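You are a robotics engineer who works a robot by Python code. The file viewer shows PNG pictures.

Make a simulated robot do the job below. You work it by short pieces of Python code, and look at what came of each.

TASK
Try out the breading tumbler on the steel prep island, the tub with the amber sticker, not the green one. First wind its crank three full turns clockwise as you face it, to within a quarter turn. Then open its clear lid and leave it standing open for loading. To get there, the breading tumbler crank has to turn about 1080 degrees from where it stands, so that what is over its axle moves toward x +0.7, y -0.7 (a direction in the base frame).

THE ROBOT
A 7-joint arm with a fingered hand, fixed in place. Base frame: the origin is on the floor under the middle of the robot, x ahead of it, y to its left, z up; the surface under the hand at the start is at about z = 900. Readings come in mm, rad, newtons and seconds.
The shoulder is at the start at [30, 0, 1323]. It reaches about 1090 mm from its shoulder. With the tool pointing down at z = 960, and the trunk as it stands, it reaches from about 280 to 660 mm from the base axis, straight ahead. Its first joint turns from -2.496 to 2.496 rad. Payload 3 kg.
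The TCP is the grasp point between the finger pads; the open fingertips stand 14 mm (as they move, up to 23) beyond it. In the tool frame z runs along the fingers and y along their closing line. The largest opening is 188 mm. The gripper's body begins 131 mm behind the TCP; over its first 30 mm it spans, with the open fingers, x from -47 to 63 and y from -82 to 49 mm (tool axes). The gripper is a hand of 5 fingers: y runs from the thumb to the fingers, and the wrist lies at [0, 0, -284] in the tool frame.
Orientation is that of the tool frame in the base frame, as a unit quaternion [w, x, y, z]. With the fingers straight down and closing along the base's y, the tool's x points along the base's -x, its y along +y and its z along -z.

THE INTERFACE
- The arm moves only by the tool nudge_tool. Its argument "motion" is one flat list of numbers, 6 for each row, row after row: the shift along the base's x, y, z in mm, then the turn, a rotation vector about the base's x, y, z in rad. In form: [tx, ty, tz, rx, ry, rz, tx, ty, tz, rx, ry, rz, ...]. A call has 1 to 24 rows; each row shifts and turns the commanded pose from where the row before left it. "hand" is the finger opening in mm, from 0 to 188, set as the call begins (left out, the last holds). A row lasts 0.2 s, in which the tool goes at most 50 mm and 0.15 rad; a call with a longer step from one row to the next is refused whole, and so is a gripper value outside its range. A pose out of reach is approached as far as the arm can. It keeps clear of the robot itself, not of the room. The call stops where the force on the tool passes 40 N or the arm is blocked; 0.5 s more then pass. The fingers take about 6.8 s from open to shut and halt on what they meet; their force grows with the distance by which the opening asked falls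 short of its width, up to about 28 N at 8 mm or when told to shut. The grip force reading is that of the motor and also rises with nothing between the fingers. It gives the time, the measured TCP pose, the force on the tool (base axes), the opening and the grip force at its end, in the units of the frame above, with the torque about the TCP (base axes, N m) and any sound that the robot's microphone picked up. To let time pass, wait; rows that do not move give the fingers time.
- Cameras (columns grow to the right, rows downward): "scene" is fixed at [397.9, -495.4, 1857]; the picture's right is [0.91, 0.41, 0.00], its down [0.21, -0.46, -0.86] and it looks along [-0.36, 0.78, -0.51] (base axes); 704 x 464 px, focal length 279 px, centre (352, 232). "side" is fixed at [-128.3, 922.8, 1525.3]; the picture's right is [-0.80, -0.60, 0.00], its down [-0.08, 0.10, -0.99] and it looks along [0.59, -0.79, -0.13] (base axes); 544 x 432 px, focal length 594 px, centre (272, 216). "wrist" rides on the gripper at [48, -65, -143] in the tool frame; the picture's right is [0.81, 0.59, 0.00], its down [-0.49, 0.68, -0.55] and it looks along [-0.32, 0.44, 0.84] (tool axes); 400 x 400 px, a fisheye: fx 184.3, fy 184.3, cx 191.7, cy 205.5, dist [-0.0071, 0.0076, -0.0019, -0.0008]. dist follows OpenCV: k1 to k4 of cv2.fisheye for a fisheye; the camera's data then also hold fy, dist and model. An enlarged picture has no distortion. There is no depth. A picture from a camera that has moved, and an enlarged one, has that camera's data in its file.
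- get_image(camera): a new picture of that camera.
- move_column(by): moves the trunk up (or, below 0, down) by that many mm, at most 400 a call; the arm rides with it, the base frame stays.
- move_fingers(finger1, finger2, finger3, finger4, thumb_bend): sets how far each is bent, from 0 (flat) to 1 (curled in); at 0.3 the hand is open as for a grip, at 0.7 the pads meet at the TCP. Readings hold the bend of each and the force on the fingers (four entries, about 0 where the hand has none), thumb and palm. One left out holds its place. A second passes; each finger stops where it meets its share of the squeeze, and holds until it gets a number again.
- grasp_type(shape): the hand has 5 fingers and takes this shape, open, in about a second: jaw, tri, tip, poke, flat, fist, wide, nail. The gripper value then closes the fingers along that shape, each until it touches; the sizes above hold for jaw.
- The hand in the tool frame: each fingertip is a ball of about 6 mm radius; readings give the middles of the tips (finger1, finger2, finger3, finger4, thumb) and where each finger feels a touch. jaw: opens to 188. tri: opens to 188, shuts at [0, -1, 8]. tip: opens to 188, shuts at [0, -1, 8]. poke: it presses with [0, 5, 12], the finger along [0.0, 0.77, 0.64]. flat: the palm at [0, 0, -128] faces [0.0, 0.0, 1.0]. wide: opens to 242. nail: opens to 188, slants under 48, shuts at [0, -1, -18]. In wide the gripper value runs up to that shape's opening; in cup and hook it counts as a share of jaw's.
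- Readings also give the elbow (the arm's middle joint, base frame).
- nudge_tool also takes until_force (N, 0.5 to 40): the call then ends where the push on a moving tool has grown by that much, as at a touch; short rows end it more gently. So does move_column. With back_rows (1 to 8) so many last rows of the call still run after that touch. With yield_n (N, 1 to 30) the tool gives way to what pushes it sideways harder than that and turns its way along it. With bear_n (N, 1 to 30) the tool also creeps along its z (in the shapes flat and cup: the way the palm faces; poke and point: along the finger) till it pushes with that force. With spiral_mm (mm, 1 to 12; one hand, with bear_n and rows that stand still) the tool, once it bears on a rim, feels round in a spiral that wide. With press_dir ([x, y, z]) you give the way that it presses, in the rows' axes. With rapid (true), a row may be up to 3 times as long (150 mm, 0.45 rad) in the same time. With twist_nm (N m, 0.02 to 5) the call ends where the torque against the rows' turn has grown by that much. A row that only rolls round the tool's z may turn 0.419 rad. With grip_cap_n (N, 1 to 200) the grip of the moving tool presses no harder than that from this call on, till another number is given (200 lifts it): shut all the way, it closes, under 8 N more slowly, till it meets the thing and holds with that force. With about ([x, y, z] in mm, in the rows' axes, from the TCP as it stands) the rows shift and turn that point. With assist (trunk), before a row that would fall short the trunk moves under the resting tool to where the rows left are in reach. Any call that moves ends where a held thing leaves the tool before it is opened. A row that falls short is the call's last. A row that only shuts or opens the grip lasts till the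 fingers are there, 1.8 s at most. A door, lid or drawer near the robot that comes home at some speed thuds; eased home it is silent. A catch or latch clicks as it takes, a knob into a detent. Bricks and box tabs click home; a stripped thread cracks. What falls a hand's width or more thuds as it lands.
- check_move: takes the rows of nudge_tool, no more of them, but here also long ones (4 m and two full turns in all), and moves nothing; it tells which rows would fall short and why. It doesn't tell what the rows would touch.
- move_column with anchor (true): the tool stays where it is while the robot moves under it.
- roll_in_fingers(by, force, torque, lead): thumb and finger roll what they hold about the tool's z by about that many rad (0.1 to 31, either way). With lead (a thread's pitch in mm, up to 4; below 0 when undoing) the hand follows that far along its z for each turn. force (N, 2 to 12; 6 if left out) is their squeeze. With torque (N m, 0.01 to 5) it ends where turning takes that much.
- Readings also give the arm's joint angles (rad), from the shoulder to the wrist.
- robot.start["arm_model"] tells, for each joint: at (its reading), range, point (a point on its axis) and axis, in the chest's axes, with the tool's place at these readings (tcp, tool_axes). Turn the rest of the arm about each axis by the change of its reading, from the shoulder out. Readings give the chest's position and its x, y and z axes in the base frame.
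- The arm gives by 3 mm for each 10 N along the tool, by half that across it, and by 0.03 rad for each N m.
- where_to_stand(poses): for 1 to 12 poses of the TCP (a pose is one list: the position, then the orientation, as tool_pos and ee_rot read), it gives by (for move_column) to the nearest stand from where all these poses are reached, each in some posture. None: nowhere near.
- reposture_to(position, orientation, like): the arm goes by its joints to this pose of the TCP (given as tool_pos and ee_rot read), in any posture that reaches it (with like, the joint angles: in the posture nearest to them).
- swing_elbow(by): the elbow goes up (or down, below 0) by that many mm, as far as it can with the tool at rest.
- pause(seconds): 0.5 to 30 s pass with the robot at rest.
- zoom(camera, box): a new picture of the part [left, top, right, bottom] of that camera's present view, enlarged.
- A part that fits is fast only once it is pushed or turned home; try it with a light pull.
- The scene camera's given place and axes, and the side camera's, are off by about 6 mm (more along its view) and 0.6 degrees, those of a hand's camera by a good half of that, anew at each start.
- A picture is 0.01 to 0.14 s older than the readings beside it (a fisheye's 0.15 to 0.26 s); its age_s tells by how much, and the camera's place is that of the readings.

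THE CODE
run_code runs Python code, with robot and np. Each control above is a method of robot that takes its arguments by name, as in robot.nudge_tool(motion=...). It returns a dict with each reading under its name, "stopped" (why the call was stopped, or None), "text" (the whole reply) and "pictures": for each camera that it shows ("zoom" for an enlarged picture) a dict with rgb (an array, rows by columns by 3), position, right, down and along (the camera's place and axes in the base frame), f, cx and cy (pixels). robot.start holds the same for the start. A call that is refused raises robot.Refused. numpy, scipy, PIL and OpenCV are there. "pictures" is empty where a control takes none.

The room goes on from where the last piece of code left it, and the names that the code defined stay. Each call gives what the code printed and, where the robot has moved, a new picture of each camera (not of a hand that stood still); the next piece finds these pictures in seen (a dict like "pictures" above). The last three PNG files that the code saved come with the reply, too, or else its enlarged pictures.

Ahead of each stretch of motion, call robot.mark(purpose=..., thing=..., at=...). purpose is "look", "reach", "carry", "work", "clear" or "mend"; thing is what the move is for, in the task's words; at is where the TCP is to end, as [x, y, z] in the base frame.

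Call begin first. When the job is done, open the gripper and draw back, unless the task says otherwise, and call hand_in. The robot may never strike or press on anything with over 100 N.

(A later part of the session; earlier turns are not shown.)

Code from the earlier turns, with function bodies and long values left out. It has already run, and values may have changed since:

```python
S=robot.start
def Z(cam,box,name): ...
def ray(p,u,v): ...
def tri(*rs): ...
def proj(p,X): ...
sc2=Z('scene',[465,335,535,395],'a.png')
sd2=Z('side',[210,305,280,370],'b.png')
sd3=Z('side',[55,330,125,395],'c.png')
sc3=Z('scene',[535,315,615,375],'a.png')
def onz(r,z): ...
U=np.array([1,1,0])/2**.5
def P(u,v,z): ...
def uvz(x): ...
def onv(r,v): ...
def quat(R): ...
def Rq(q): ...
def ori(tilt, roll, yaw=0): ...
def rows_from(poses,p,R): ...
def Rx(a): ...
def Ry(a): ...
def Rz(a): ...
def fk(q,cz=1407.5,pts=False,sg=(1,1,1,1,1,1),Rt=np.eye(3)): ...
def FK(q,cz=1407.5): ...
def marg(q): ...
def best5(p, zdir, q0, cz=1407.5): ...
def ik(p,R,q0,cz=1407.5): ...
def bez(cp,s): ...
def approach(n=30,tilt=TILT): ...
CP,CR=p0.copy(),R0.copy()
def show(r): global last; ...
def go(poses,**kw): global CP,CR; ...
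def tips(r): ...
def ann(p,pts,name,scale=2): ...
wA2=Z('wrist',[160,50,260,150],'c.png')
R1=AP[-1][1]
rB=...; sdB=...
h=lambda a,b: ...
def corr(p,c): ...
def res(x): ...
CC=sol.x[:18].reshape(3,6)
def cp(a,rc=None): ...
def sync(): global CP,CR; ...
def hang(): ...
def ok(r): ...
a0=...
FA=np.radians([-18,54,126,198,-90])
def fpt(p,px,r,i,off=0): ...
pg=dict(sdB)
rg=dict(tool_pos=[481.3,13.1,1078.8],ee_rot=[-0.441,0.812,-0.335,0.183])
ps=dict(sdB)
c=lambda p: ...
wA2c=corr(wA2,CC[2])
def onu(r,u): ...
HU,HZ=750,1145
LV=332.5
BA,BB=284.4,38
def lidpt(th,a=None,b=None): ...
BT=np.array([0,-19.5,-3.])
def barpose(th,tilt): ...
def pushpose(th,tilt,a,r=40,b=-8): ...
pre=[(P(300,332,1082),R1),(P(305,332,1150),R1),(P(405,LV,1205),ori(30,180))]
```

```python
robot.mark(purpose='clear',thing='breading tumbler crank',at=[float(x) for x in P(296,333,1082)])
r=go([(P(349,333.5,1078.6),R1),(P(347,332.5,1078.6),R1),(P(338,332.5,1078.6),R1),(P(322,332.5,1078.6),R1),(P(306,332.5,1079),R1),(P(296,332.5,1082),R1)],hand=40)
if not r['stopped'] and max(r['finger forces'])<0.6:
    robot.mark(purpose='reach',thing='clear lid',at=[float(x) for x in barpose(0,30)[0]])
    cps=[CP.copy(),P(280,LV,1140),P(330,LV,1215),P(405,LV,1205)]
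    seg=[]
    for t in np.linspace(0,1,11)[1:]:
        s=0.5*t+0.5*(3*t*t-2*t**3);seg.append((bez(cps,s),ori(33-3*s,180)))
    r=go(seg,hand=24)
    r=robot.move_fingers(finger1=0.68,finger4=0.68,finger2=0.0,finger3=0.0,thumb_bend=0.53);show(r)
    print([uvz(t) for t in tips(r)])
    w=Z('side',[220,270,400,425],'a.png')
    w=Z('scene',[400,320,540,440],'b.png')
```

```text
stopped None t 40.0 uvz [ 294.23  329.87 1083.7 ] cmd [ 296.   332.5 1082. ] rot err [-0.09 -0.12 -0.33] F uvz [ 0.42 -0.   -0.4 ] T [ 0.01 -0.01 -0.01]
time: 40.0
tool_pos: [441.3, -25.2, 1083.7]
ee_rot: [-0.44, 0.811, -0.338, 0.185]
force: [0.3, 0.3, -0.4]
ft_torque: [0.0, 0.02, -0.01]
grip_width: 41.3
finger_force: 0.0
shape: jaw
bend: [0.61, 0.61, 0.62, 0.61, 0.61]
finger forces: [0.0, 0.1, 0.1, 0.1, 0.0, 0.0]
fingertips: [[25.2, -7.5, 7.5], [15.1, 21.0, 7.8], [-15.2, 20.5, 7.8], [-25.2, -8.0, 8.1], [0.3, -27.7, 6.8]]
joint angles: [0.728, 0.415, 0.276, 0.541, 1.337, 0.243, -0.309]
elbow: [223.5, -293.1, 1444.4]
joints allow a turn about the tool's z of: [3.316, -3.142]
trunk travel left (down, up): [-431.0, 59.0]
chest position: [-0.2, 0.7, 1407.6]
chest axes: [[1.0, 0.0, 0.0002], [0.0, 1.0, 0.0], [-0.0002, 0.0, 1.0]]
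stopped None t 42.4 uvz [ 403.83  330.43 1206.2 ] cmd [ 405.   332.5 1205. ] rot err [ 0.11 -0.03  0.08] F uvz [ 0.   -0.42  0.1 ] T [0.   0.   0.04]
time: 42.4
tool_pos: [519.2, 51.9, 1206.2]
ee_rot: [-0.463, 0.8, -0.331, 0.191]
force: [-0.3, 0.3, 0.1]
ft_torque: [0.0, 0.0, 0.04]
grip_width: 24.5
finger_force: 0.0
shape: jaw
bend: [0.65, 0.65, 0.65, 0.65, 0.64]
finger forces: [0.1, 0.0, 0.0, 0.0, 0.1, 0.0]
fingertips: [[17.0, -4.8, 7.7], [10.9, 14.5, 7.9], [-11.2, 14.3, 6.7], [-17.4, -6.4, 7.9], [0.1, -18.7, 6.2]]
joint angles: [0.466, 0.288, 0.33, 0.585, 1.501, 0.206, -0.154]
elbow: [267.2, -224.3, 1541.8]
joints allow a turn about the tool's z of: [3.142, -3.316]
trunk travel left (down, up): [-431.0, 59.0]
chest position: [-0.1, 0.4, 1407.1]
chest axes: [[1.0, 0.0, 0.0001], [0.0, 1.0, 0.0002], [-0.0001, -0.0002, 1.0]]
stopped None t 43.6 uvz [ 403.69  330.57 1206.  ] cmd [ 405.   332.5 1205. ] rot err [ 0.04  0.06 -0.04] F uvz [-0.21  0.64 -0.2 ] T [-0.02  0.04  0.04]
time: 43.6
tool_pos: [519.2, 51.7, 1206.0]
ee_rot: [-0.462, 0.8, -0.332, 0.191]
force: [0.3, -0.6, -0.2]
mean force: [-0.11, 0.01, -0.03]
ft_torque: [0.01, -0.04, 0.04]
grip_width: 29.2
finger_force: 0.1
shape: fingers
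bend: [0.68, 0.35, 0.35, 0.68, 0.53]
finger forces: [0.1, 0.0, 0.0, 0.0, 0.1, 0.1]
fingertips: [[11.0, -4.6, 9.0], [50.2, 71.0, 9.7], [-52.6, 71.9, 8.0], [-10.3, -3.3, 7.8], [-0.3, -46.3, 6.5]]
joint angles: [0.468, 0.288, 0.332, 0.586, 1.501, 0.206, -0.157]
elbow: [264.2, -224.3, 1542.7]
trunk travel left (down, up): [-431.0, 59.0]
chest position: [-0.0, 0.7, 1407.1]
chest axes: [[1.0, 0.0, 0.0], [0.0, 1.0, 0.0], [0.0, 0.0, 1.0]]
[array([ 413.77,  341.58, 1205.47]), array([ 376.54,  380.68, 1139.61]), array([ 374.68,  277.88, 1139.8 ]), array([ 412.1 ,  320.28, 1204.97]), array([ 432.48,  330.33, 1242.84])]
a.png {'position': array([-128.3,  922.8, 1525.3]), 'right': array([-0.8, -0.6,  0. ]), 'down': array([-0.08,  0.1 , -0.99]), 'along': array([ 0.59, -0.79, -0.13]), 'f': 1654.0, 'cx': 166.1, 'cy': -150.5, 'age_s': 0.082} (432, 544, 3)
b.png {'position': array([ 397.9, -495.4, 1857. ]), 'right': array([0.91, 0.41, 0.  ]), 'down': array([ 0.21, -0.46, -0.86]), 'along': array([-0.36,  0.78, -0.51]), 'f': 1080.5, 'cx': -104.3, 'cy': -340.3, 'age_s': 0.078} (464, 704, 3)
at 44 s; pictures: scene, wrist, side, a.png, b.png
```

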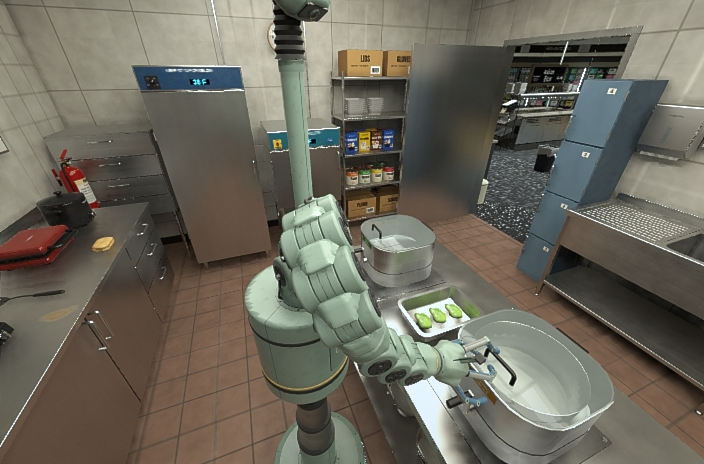

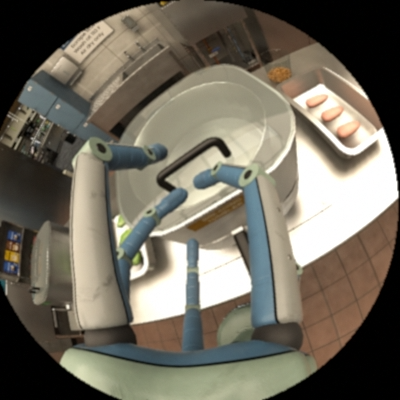

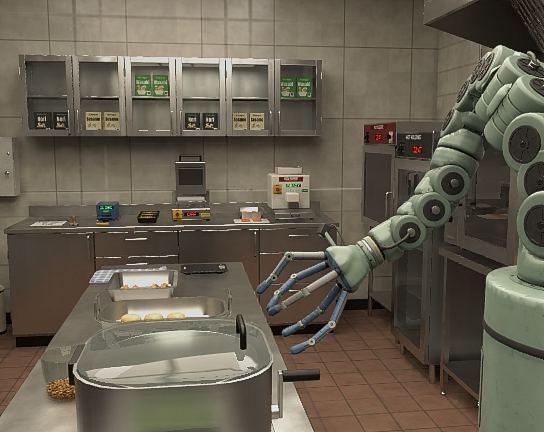

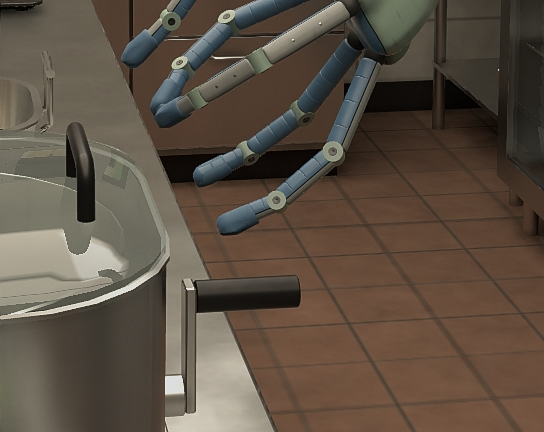

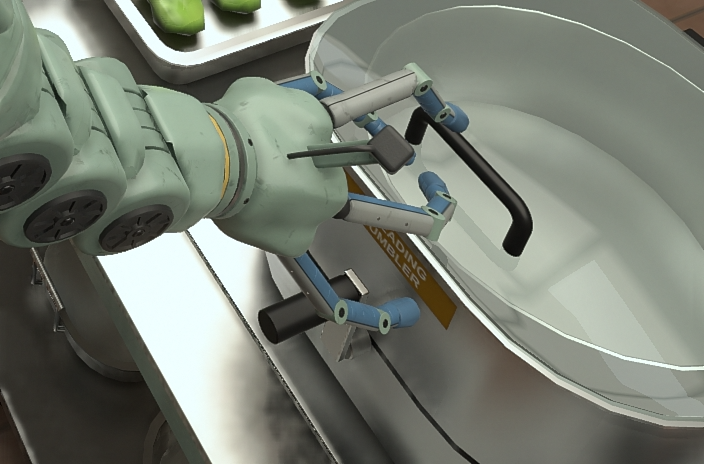

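```python
R30=ori(30,180)
r=go([(P(408,LV,1202),R30),(P(412,LV,1198),R30),(P(417,LV,1193),R30),(P(421,LV,1189),R30),(P(424,LV,1186),R30)])
print([uvz(t) for t in tips(r)])
feat=[lidpt(0),P(465.6,287.3,1149),P(465.6,377.7,1149)]
w=Z('side',[220,290,360,425],'a.png');ann(corr(w,CC[1]),feat+list(tips(r)),'a.png')
w=Z('wrist',[120,100,270,250],'b.png');ann(corr(w,CC[2]),feat+list(tips(r)),'b.png')
```

```text
stopped None t 45.1 uvz [ 422.64  331.   1187.5 ] cmd [ 424.   332.5 1186. ] rot err [ 0.04  0.06 -0.04] F uvz [-0.28  0.57  0.4 ] T [-0.01 -0.01  0.03]
time: 45.1
tool_pos: [532.9, 64.8, 1187.5]
ee_rot: [-0.462, 0.8, -0.332, 0.191]
force: [0.2, -0.6, 0.4]
ft_torque: [-0.01, 0.0, 0.03]
grip_width: 29.1
finger_force: 0.1
shape: fingers
bend: [0.68, 0.0, 0.0, 0.68, 0.52]
finger forces: [0.1, 0.1, 0.0, 0.1, 0.0, 0.0]
fingertips: [[11.0, -4.6, 9.0], [82.8, 115.9, -18.0], [-83.3, 114.7, -16.8], [-10.3, -3.3, 7.8], [-0.3, -46.3, 6.5]]
joint angles: [0.382, 0.311, 0.365, 0.571, 1.534, 0.206, -0.202]
elbow: [283.1, -216.2, 1524.7]
joints allow a turn about the tool's z of: [3.142, -3.142]
trunk travel left (down, up): [-431.0, 59.0]
chest position: [-0.1, 0.7, 1407.1]
chest axes: [[1.0, 0.0, 0.0001], [0.0, 1.0, 0.0], [-0.0001, 0.0, 1.0]]
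[array([ 432.72,  342.  , 1186.97]), array([ 349.02,  413.64, 1096.05]), array([ 350.77,  247.54, 1096.68]), array([ 431.05,  320.7 , 1186.47]), array([ 451.43,  330.76, 1224.34])]
a.png {'position': array([-128.3,  922.8, 1525.3]), 'right': array([-0.8, -0.6,  0. ]), 'down': array([-0.08,  0.1 , -0.99]), 'along': array([ 0.59, -0.79, -0.13]), 'f': 1899.1, 'cx': 214.4, 'cy': -236.8, 'age_s': 0.077} (432, 544, 3)
b.png {'position': array([ 502.3,  -33.1, 1316.4]), 'right': array([ 0.36, -0.78, -0.51]), 'down': array([-0.92, -0.22, -0.32]), 'along': array([ 0.13,  0.59, -0.8 ]), 'f': 406.6, 'cx': 189.8, 'cy': 287.8, 'age_s': 0.232} (400, 400, 3)
at 45 s; pictures: scene, wrist, side, a.png, b.png
```

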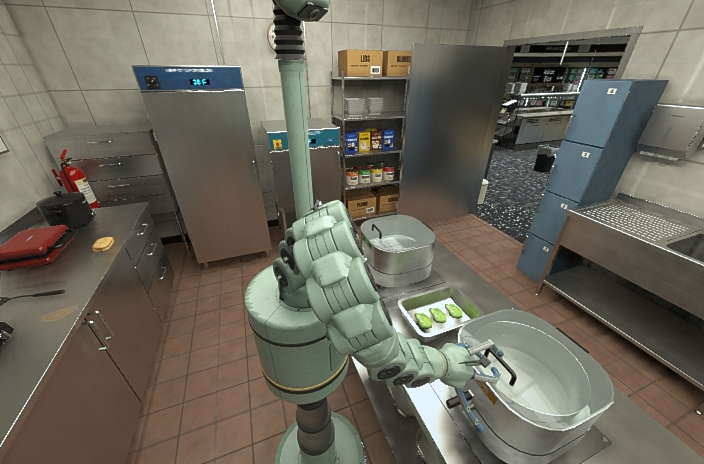

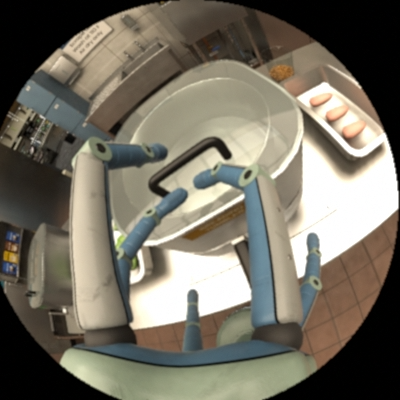

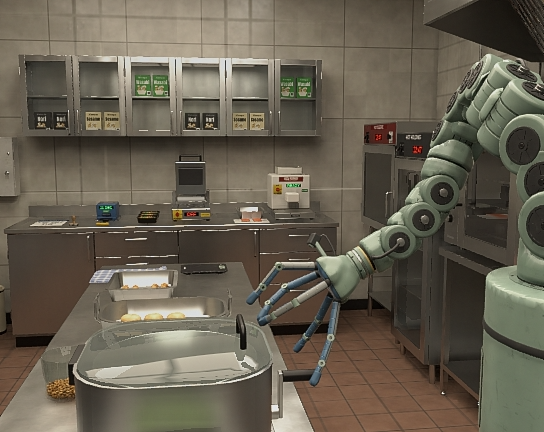

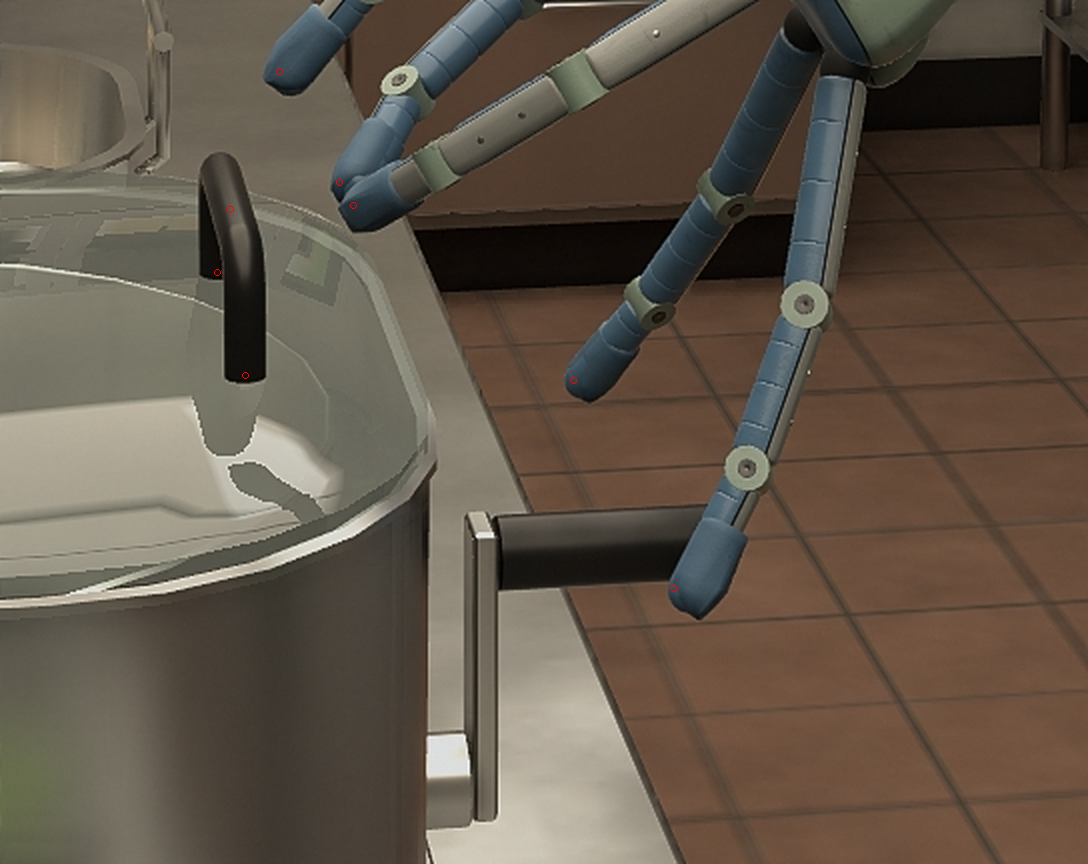

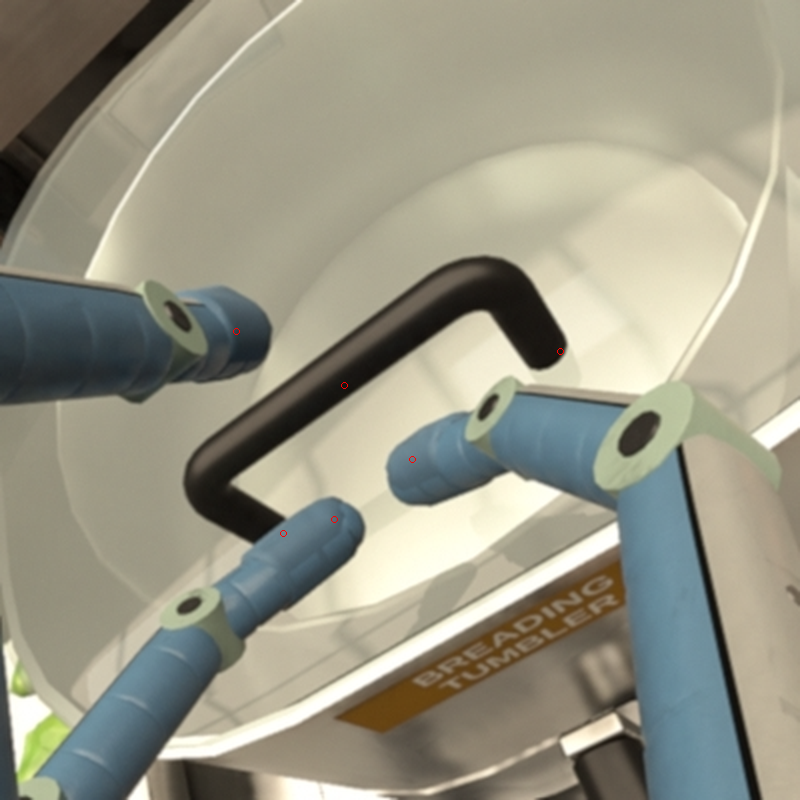

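```python
LV=332.0
r=go([(P(430,LV,1179),ori(29.5,180)),(P(439,LV,1170),ori(28.7,180)),(P(449,LV,1164.5),ori(28,180)),(P(457,LV,1162.5),ori(27.3,180)),(P(461.5,LV,1162),ori(27,180))])
print([uvz(t) for t in tips(r)])
if not r['stopped'] and np.linalg.norm(r['force'])<6:
    r=robot.move_fingers(thumb_bend=0.66);show(r)
w=Z('side',[220,290,360,425],'a.png')
w=Z('wrist',[120,100,270,250],'b.png')
```

```text
stopped None t 46.5 uvz [ 460.89  329.94 1162.1 ] cmd [ 461.5  332.  1162. ] rot err [-0.26  0.02  0.12] F uvz [-0.78  0.49  0.3 ] T [-0.03 -0.03  0.  ]
time: 46.5
tool_pos: [559.2, 92.6, 1162.1]
ee_rot: [-0.481, 0.789, -0.325, 0.2]
force: [-0.2, -0.9, 0.3]
ft_torque: [-0.04, 0.0, 0.0]
grip_width: 28.3
finger_force: 0.0
shape: fingers
bend: [0.68, 0.0, 0.0, 0.68, 0.53]
finger forces: [0.1, 0.1, 0.0, 0.1, 0.0, 0.1]
fingertips: [[11.0, -4.6, 9.0], [82.8, 115.9, -18.0], [-84.1, 115.7, -18.4], [-10.3, -3.3, 7.8], [0.3, -44.2, 6.3]]
joint angles: [0.234, 0.354, 0.393, 0.538, 1.576, 0.243, -0.223]
elbow: [312.3, -192.6, 1489.4]
joints allow a turn about the tool's z of: [3.142, -2.967]
trunk travel left (down, up): [-431.0, 59.0]
chest position: [0.1, 0.6, 1407.1]
chest axes: [[1.0, 0.0, -0.0001], [0.0, 1.0, 0.0001], [0.0001, -0.0001, 1.0]]
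[array([ 471.02,  340.91, 1162.11]), array([ 392.09,  413.16, 1067.48]), array([ 391.47,  246.26, 1067.35]), array([ 469.32,  319.62, 1161.44]), array([ 486.7 ,  330.07, 1198.54])]
stopped None t 47.8 uvz [ 462.66  330.57 1166.7 ] cmd [ 461.5  332.  1162. ] rot err [-0.08 -0.37 -0.07] F uvz [ 5.16 -0.21  9.9 ] T [ 0.05 -0.04 -0.08]
time: 47.8
tool_pos: [560.9, 93.4, 1166.7]
ee_rot: [-0.483, 0.787, -0.325, 0.203]
force: [3.5, 3.8, 9.9]
mean force: [1.9, 1.39, 4.52]
ft_torque: [0.01, 0.06, -0.08]
grip_width: 7.9
finger_force: 9.9
shape: fingers
bend: [0.68, 0.0, 0.0, 0.68, 0.64]
finger forces: [4.4, 0.0, 0.1, 0.0, 14.7, 0.0]
fingertips: [[10.6, -3.7, 6.6], [82.8, 115.9, -18.0], [-84.1, 115.7, -18.4], [-10.3, -3.3, 7.8], [0.3, -24.1, 10.1]]
touch: [[23.6, -13.3, -4.8], -, -, -, [-0.5, -23.9, -0.1]]
joint angles: [0.23, 0.353, 0.396, 0.539, 1.58, 0.243, -0.223]
elbow: [312.2, -189.2, 1492.1]
trunk travel left (down, up): [-431.0, 59.0]
chest position: [-0.1, 1.0, 1407.1]
chest axes: [[1.0, 0.0, 0.0001], [0.0, 1.0, -0.0002], [-0.0001, 0.0002, 1.0]]
a.png {'position': array([-128.3,  922.8, 1525.3]), 'right': array([-0.8, -0.6,  0. ]), 'down': array([-0.08,  0.1 , -0.99]), 'along': array([ 0.59, -0.79, -0.13]), 'f': 1899.1, 'cx': 214.4, 'cy': -236.8, 'age_s': 0.069} (432, 544, 3)
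b.png {'position': array([ 523.9,   -8.8, 1290.3]), 'right': array([ 0.39, -0.76, -0.52]), 'down': array([-0.91, -0.21, -0.36]), 'along': array([ 0.16,  0.61, -0.77]), 'f': 406.6, 'cx': 189.8, 'cy': 287.8, 'age_s': 0.257} (400, 400, 3)
at 48 s; pictures: scene, wrist, side, a.png, b.png
```

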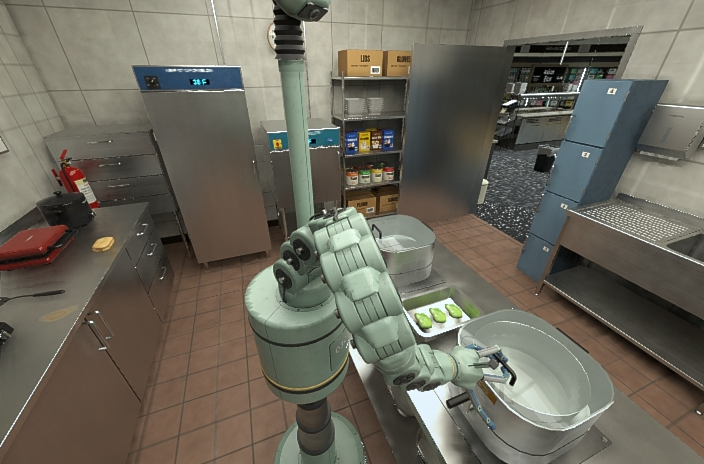

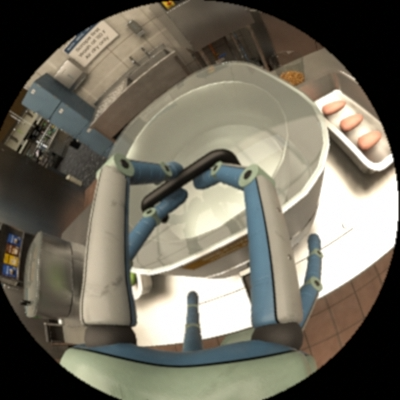

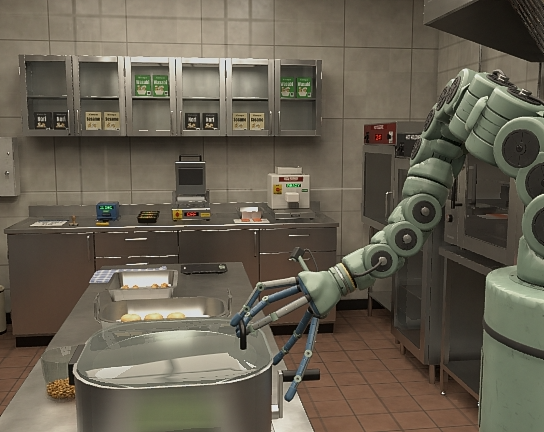

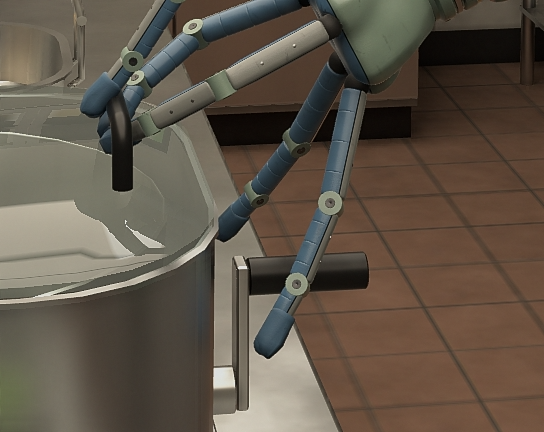

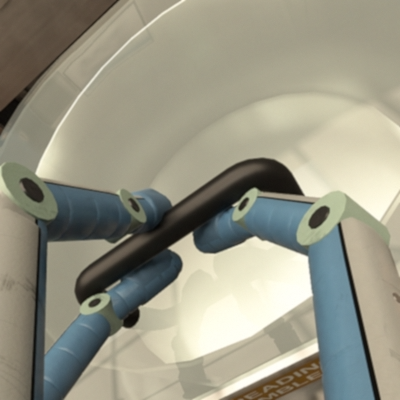

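```python
HU,HZ,BA,BB=751,1145.5,283,39;BT=np.array([0,-18.6,-2.6])
robot.mark(purpose='work',thing='clear lid',at=[float(x) for x in barpose(66,53)[0]])
tl=lambda th:27+26*th/66
r=go([barpose(th,tl(th)) for th in [0.5,2,4,7,10,13,16,19,22,25,28,30]])
w=Z('side',[40,200,340,425],'a.png');ann(corr(w,CC[1]),[lidpt(30),lidpt(30,338,0),lidpt(0,0,0)],'a.png')
sdL30=w
w=Z('wrist',[120,100,270,250],'b.png')
```

```text
stopped None t 50.7 uvz [ 513.57  329.87 1307.4 ] cmd [ 515.78  332.   1304.65] rot err [-0.1  -0.27 -0.12] F uvz [-6.36  0.14 -2.5 ] T [-0.01  0.04 -0.06]
time: 50.7
tool_pos: [596.4, 129.9, 1307.4]
ee_rot: [-0.399, 0.833, -0.345, 0.168]
force: [-4.4, -4.6, -2.5]
ft_torque: [0.02, -0.03, -0.06]
grip_width: 7.0
finger_force: 17.4
shape: fingers
bend: [0.7, 0.0, 0.0, 0.68, 0.65]
finger forces: [13.0, 0.0, 0.0, 7.4, 15.2, 0.0]
fingertips: [[7.7, -3.0, 6.0], [82.8, 115.9, -18.0], [-84.1, 115.7, -18.4], [-9.6, -2.8, 7.4], [0.4, -21.8, 10.0]]
touch: [[20.6, -11.3, -3.6], -, -, [-21.5, -11.6, -3.7], [0.0, -23.2, 0.1]]
joint angles: [0.084, 0.176, 0.164, 0.518, 1.492, 0.164, 0.674]
elbow: [311.1, -80.6, 1672.8]
joints allow a turn about the tool's z of: [2.269, -5.236]
trunk travel left (down, up): [-431.0, 59.0]
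chest position: [-0.1, -1.2, 1406.7]
chest axes: [[1.0, 0.0, 0.0004], [0.0, 1.0, 0.0004], [-0.0004, -0.0004, 1.0]]
a.png {'position': array([-128.3,  922.8, 1525.3]), 'right': array([-0.8, -0.6,  0. ]), 'down': array([-0.08,  0.1 , -0.99]), 'along': array([ 0.59, -0.79, -0.13]), 'f': 1076.1, 'cx': 420.7, 'cy': 41.0, 'age_s': 0.094} (432, 544, 3)
b.png {'position': array([ 579.2,   47.5, 1448.2]), 'right': array([ 0.31, -0.83, -0.46]), 'down': array([-0.95, -0.25, -0.19]), 'along': array([ 0.04,  0.49, -0.87]), 'f': 406.6, 'cx': 189.8, 'cy': 287.8, 'age_s': 0.248} (400, 400, 3)
at 51 s; pictures: scene, wrist, side, a.png, b.png
```

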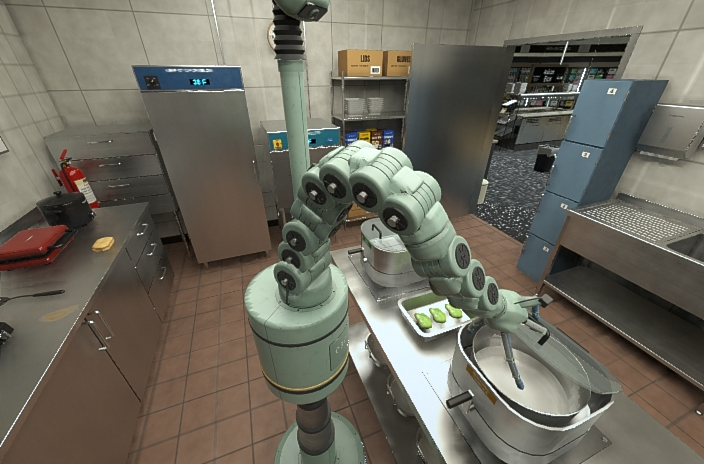

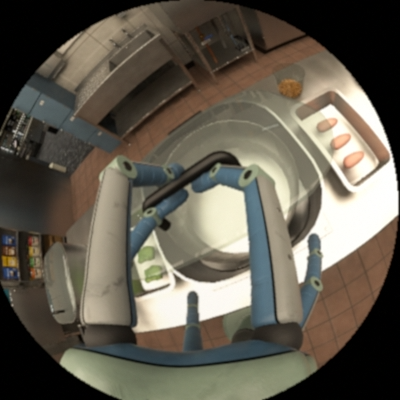

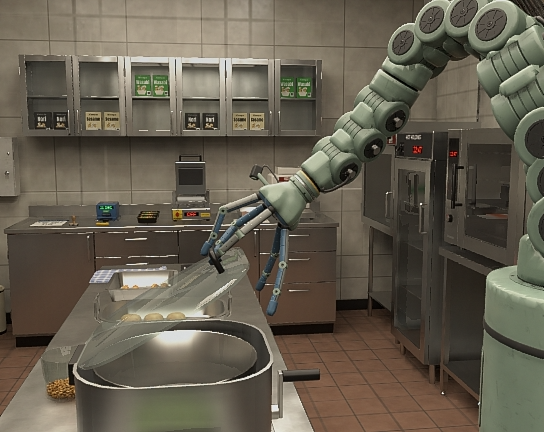

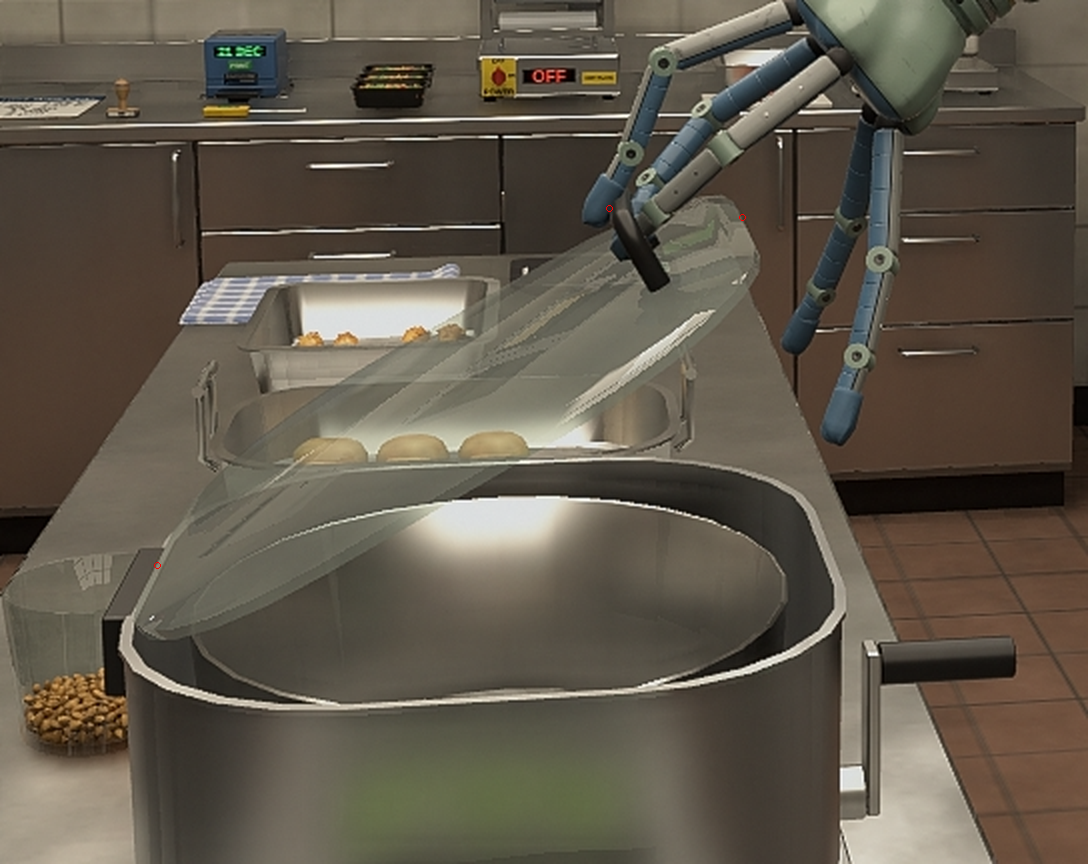

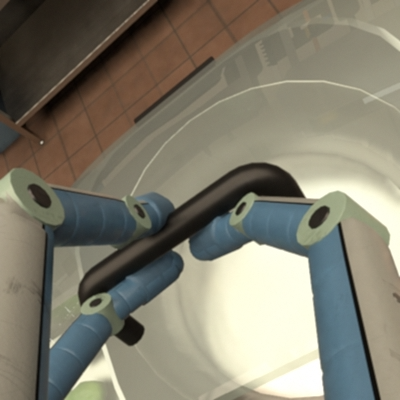

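```python
HU,HZ,BA,BB=757,1147.5,288.5,37;BT=np.array([0,-17.6,-2.0])
def barnow(r):return uvz(np.array(r['tool_pos'])+Rq(r['ee_rot'])@BT)
B0=np.array([468.7,330.5,1184.5]);B30=barnow(last);print(B30,uvz(barpose(29.5,tl(30))[0]))
tl=lambda th:38.8+(55-38.8)*(th-29.5)/(68-29.5)
seg=[barpose(th,tl(th)) for th in [31,33.5,36.5,39.5,42.5,45.5,48.5,51.5,54.5,57.5,60.5,63.5,66,68]]
c=robot.check_move(motion=rows_from(seg+[pushpose(71,52,300),pushpose(82,42,305),pushpose(90,35,305),pushpose(100,27,310),pushpose(110,18,310)],CP,CR));print(c['text'])
if c['text'].startswith('every'):
    r=go(seg);B68=barnow(r);print(B68,[np.hypot(b[0]-HU,b[2]-HZ) for b in (B0,B30,B68)])
    sdL68=Z('side',[20,130,320,400],'a.png');ann(corr(sdL68,CC[1]),[lidpt(68),lidpt(68,343,0),lidpt(0,0,0)],'a.png')
    w=Z('side',[100,120,260,250],'b.png')
```

```text
[ 523.02  329.82 1322.39] [ 514.65  332.   1306.8 ]
every row is in reach
fingertips at the last pose, as now bent (base frame): [[850.0, 372.0, 1477.0], [863.0, 277.0, 1372.0], [744.0, 395.0, 1371.0], [839.0, 386.0, 1476.0], [852.0, 385.0, 1493.0]]
stopped None t 54.0 uvz [ 669.7   328.45 1419.7 ] cmd [ 669.96  332.   1417.12] rot err [ 0.08 -0.26 -0.1 ] F uvz [-2.19 -2.19 -2.  ] T [-0.1   0.   -0.05]
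time: 54.0
tool_pos: [705.8, 241.3, 1419.7]
ee_rot: [-0.279, 0.88, -0.365, 0.117]
force: [-3.1, 0.0, -2.0]
ft_torque: [-0.07, -0.07, -0.05]
grip_width: 6.7
finger_force: 9.4
shape: fingers
bend: [0.7, 0.0, 0.0, 0.68, 0.65]
finger forces: [7.3, 0.0, 0.1, 3.5, 9.2, 0.0]
fingertips: [[7.4, -1.8, 5.9], [82.8, 115.9, -18.0], [-84.1, 115.7, -18.4], [-9.6, -2.8, 7.4], [0.6, -22.7, 10.3]]
touch: [[22.7, -12.2, -6.2], -, -, [-24.0, -12.6, -5.8], [0.4, -24.7, -0.7]]
joint angles: [0.346, 0.298, -0.326, 0.099, 0.709, 0.4, 2.58]
elbow: [379.4, 44.7, 1679.8]
joints allow a turn about the tool's z of: [0.524, -5.76]
trunk travel left (down, up): [-431.0, 59.0]
chest position: [0.1, -1.0, 1406.7]
chest axes: [[1.0, 0.0, 0.0002], [0.0, 1.0, 0.0002], [-0.0002, -0.0002, 1.0]]
[ 682.92  328.45 1431.49] [np.float64(290.66456612390857), np.float64(292.11886289971073), np.float64(293.4901744838493)]
a.png {'position': array([-128.3,  922.8, 1525.3]), 'right': array([-0.8, -0.6,  0. ]), 'down': array([-0.08,  0.1 , -0.99]), 'along': array([ 0.59, -0.79, -0.13]), 'f': 949.5, 'cx': 435.2, 'cy': 137.6, 'age_s': 0.083} (432, 544, 3)
b.png {'position': array([-128.3,  922.8, 1525.3]), 'right': array([-0.8, -0.6,  0. ]), 'down': array([-0.08,  0.1 , -0.99]), 'along': array([ 0.59, -0.79, -0.13]), 'f': 1972.1, 'cx': 577.7, 'cy': 319.0, 'age_s': 0.083} (432, 544, 3)
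at 54 s; pictures: scene, wrist, side, a.png, b.png
```

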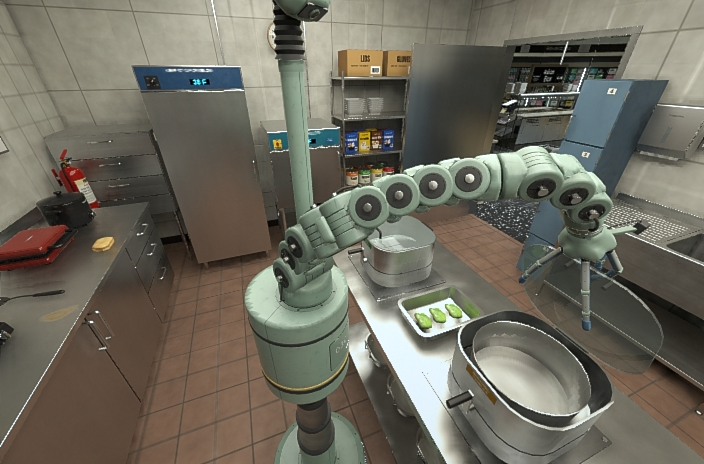

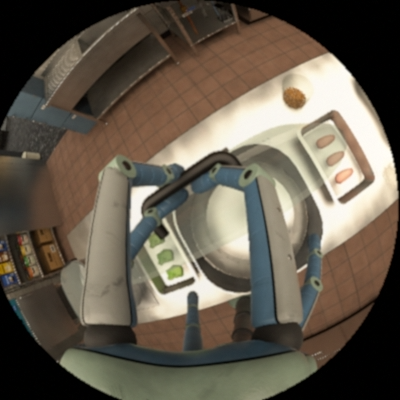

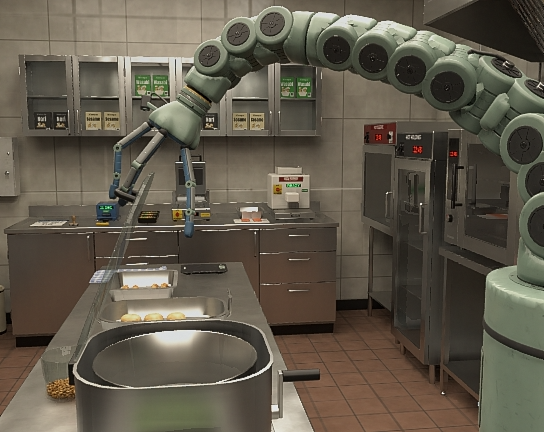

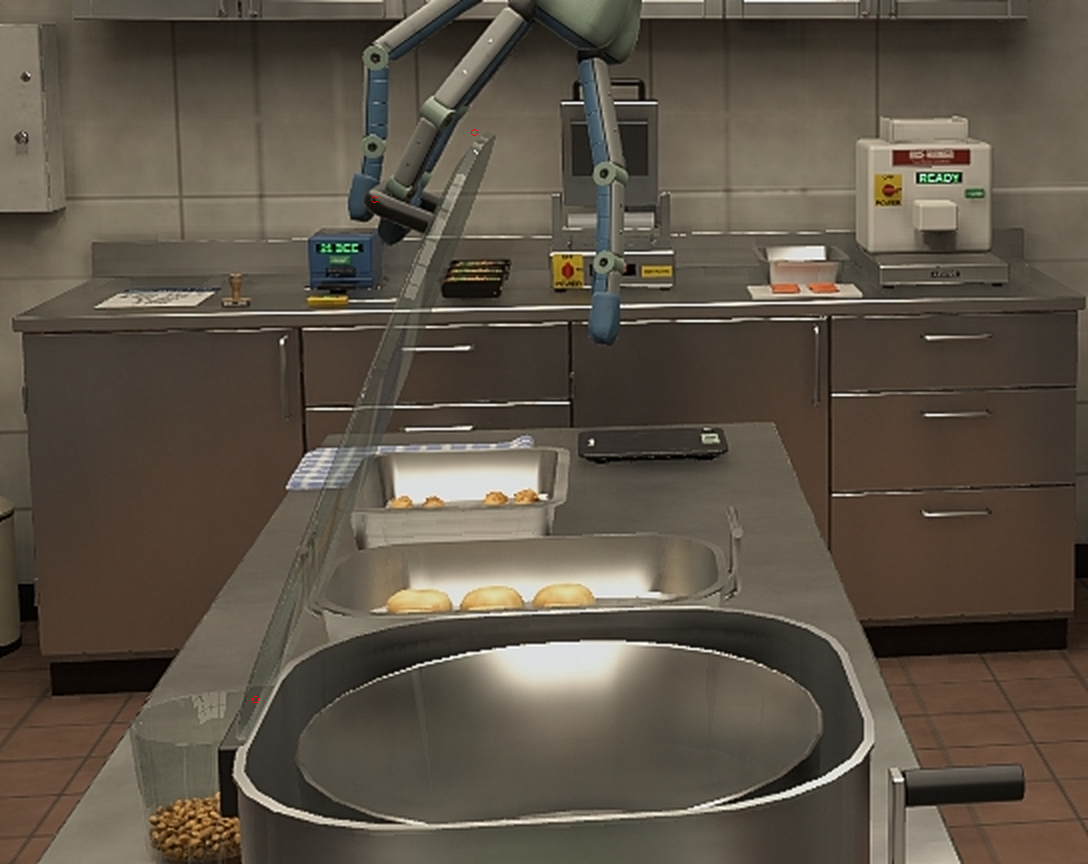

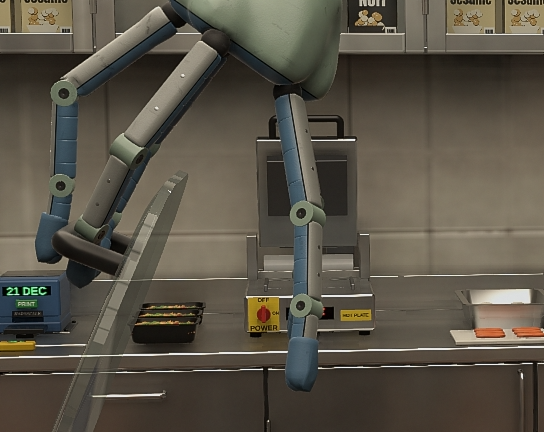

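```python
sdE=w
def totool(r,X):return (np.array(X)-np.array(r['tool_pos']))@Rq(r['ee_rot'])
for n,px,v in [('edge',(180,174),332),('footA',(121,265),287),('barA',(62,241),295),('tip4',(82,274),319),('tip3',(298,380),245)]:
    x=onv(ray(corr(sdE,CC[1]),*px),v);print(n,x,totool(last,P(*x)))
HU,HZ=756,1150
def tolid(X,th):
    x=uvz(X);t=np.radians(th);du,dz=x[0]-HU,x[2]-HZ
    return np.array([-du*np.cos(t)+dz*np.sin(t),du*np.sin(t)+dz*np.cos(t)])
print(tolid(P(*B0),0),tolid(P(683,330,1433),68.5))
for th in [80,90,95,100,105,110]:
    okk=[]
    for tilt in range(20,56,3):
        seq=[pushpose(72,50,295),pushpose((72+th)/2,(50+tilt)/2,303),pushpose(th,tilt,303)]
        if robot.check_move(motion=rows_from(seq,CP,CR))['text'].startswith('every'):okk.append(tilt)
    print(th,okk)
```

```text
edge [ 621.5   332.   1463.82] [  3.73  13.91 -63.83]
footA [ 649.51  287.   1420.18] [-41.42  16.21 -12.16]
barA [ 679.34  295.   1432.05] [-33.44 -15.    -4.62]
tip4 [ 672.44  319.   1412.46] [-9.47  1.94  7.47]
tip3 [ 561.11  245.   1365.78] [-83.39 119.81 -18.84]
[287.3  34.5] [290.06  35.8 ]
80 [20, 23, 26, 29, 32, 35, 38, 41, 44, 47, 50, 53]
90 [20, 23, 26, 29, 32, 35, 38, 41, 44]
95 [20, 23, 26, 29, 32, 35, 38, 41]
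100 [20, 23, 26, 29, 32, 35]
105 [20, 23, 26, 29, 32]
110 [20, 23, 26]
at 54 s; pictures: scene, wrist, side
```

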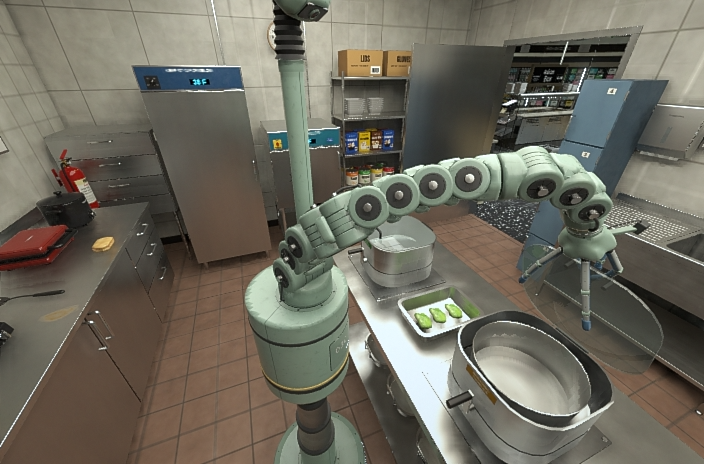

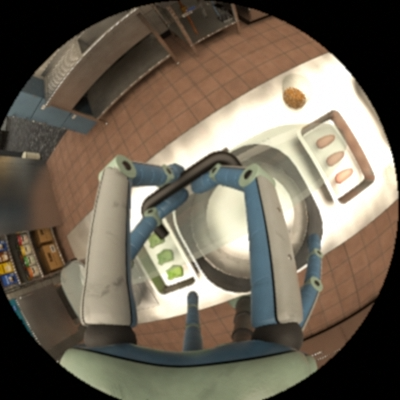

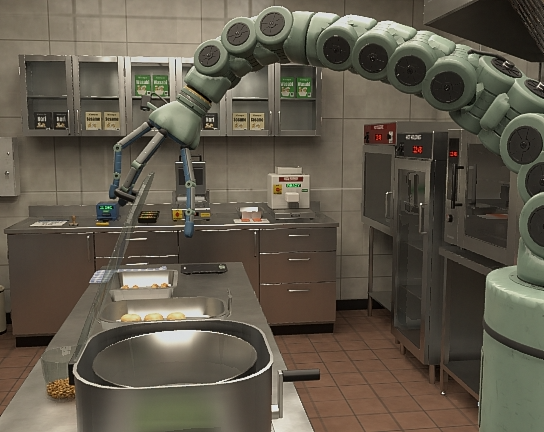

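```python
r=robot.move_fingers(finger2=0.575,finger3=0.575);show(r)
r=robot.pause(seconds=0.8);show(r)
w=Z('side',[100,120,260,250],'a.png')
```

```text
stopped None t 55.3 uvz [ 670.41  330.86 1417.9 ] cmd [ 669.96  332.   1417.12] rot err [ 0.39 -0.16 -0.38] F uvz [-0.28  0.14 -1.9 ] T [ 0.06 -0.05 -0.33]
time: 55.3
tool_pos: [708.0, 240.1, 1417.9]
ee_rot: [-0.281, 0.879, -0.368, 0.116]
force: [-0.1, -0.3, -1.9]
mean force: [-1.82, 0.16, -2.34]
ft_torque: [0.01, 0.08, -0.33]
grip_width: 6.8
finger_force: 19.0
shape: fingers
bend: [0.68, 0.43, 0.43, 0.69, 0.64]
finger forces: [18.8, 0.0, 0.0, 0.7, 18.6, 0.0]
fingertips: [[10.2, -3.0, 7.8], [41.1, 56.2, 14.1], [-40.3, 54.5, 13.1], [-8.9, -3.2, 4.6], [0.2, -23.2, 9.2]]
touch: [[24.4, -12.4, -5.6], -, -, [-24.4, -12.7, -6.1], [-0.1, -24.0, -2.2]]
joint angles: [0.346, 0.297, -0.326, 0.103, 0.716, 0.396, 2.58]
elbow: [381.8, 46.2, 1681.7]
trunk travel left (down, up): [-431.0, 59.0]
chest position: [-0.4, 0.2, 1407.4]
chest axes: [[1.0, 0.0, -0.0001], [0.0, 1.0, 0.0], [0.0001, 0.0, 1.0]]
stopped None t 56.1 uvz [ 670.69  330.86 1417.7 ] cmd [ 669.96  332.   1417.12] rot err [ 0.39 -0.16 -0.38] F uvz [-0.49  1.2  -1.7 ] T [ 0.15 -0.01 -0.32]
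time: 56.1
tool_pos: [708.2, 240.3, 1417.7]
ee_rot: [-0.281, 0.879, -0.368, 0.116]
force: [0.5, -1.2, -1.7]
mean force: [0.47, -0.47, -2.11]
ft_torque: [0.1, 0.11, -0.32]
grip_width: 6.5
finger_force: 20.1
shape: fingers
bend: [0.69, 0.53, 0.53, 0.69, 0.65]
finger forces: [18.3, 0.1, 0.0, 1.2, 19.7, 0.0]
fingertips: [[8.9, -3.2, 7.2], [25.7, 35.6, 11.4], [-25.7, 36.2, 10.6], [-7.9, -3.1, 9.2], [0.6, -21.3, 9.7]]
touch: [[25.4, -13.4, -7.1], -, -, [-24.3, -12.6, -5.8], [-0.3, -24.2, -2.6]]
joint angles: [0.344, 0.297, -0.325, 0.101, 0.714, 0.396, 2.58]
elbow: [379.8, 46.6, 1680.3]
trunk travel left (down, up): [-431.0, 59.0]
chest position: [-0.2, 0.2, 1407.3]
chest axes: [[1.0, 0.0, -0.0002], [0.0, 1.0, 0.0], [0.0002, 0.0, 1.0]]
a.png {'position': array([-128.3,  922.8, 1525.3]), 'right': array([-0.8, -0.6,  0. ]), 'down': array([-0.08,  0.1 , -0.99]), 'along': array([ 0.59, -0.79, -0.13]), 'f': 1972.1, 'cx': 577.7, 'cy': 319.0, 'age_s': 0.077} (432, 544, 3)
at 56 s; pictures: scene, wrist, side, a.png
```

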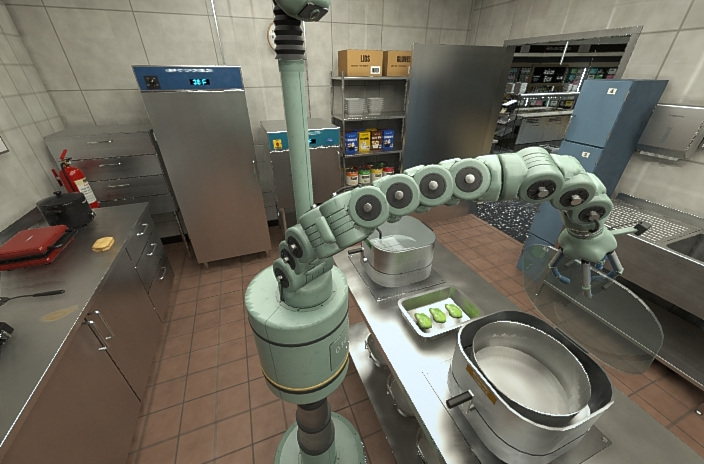

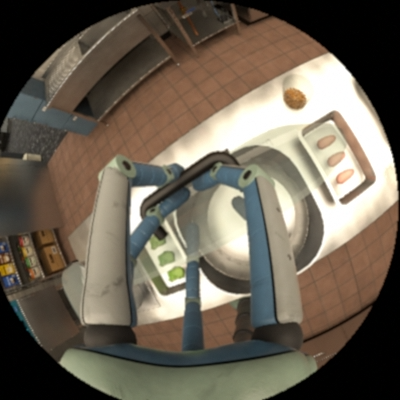

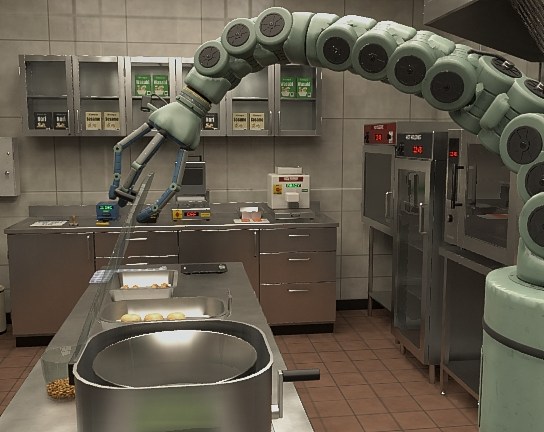

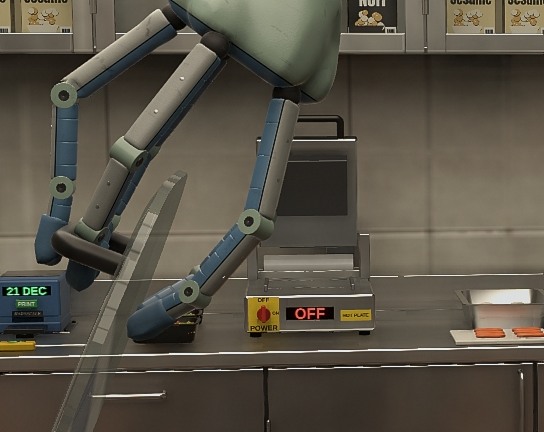

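```python
r=robot.move_fingers(thumb_bend=0.54,finger2=0.585,finger3=0.585);show(r)
print([tolid(t,68.5) for t in tips(r)])
w=Z('side',[100,120,260,250],'a.png')
```

```text
stopped None t 56.9 uvz [ 669.35  330.08 1418.7 ] cmd [ 669.96  332.   1417.12] rot err [ 0.26 -0.29  0.21] F uvz [-2.69 -0.14 -3.1 ] T [ 0.03 -0.    0.02]
time: 56.9
tool_pos: [706.7, 239.9, 1418.7]
ee_rot: [-0.281, 0.881, -0.363, 0.116]
force: [-2.0, -1.8, -3.1]
mean force: [-1.13, -1.58, -2.04]
ft_torque: [0.02, 0.02, 0.02]
grip_width: 31.7
finger_force: 1.8
shape: fingers
bend: [0.68, 0.61, 0.61, 0.69, 0.53]
finger forces: [0.0, 1.7, 1.8, 0.0, 0.1, 0.0]
fingertips: [[11.2, -3.5, 7.6], [16.9, 24.0, 6.0], [-16.2, 23.1, 5.9], [-9.4, -3.2, 7.4], [-0.2, -48.6, 7.9]]
touch: [-, [17.4, 18.5, 7.4], [-17.7, 18.8, 5.8], -, -]
joint angles: [0.349, 0.297, -0.326, 0.101, 0.717, 0.398, 2.567]
elbow: [380.2, 45.6, 1681.7]
trunk travel left (down, up): [-431.0, 59.0]
chest position: [-0.6, 0.0, 1407.3]
chest axes: [[1.0, 0.0, 0.0001], [0.0, 1.0, 0.0001], [-0.0001, -0.0001, 1.0]]
[array([275.21,  23.12]), array([270.16,  -3.94]), array([270.5 ,  -3.21]), array([275.36,  22.71]), array([285.76,  66.93])]
a.png {'position': array([-128.3,  922.8, 1525.3]), 'right': array([-0.8, -0.6,  0. ]), 'down': array([-0.08,  0.1 , -0.99]), 'along': array([ 0.59, -0.79, -0.13]), 'f': 1972.1, 'cx': 577.7, 'cy': 319.0, 'age_s': 0.09} (432, 544, 3)
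at 57 s; pictures: scene, wrist, side, a.png
```

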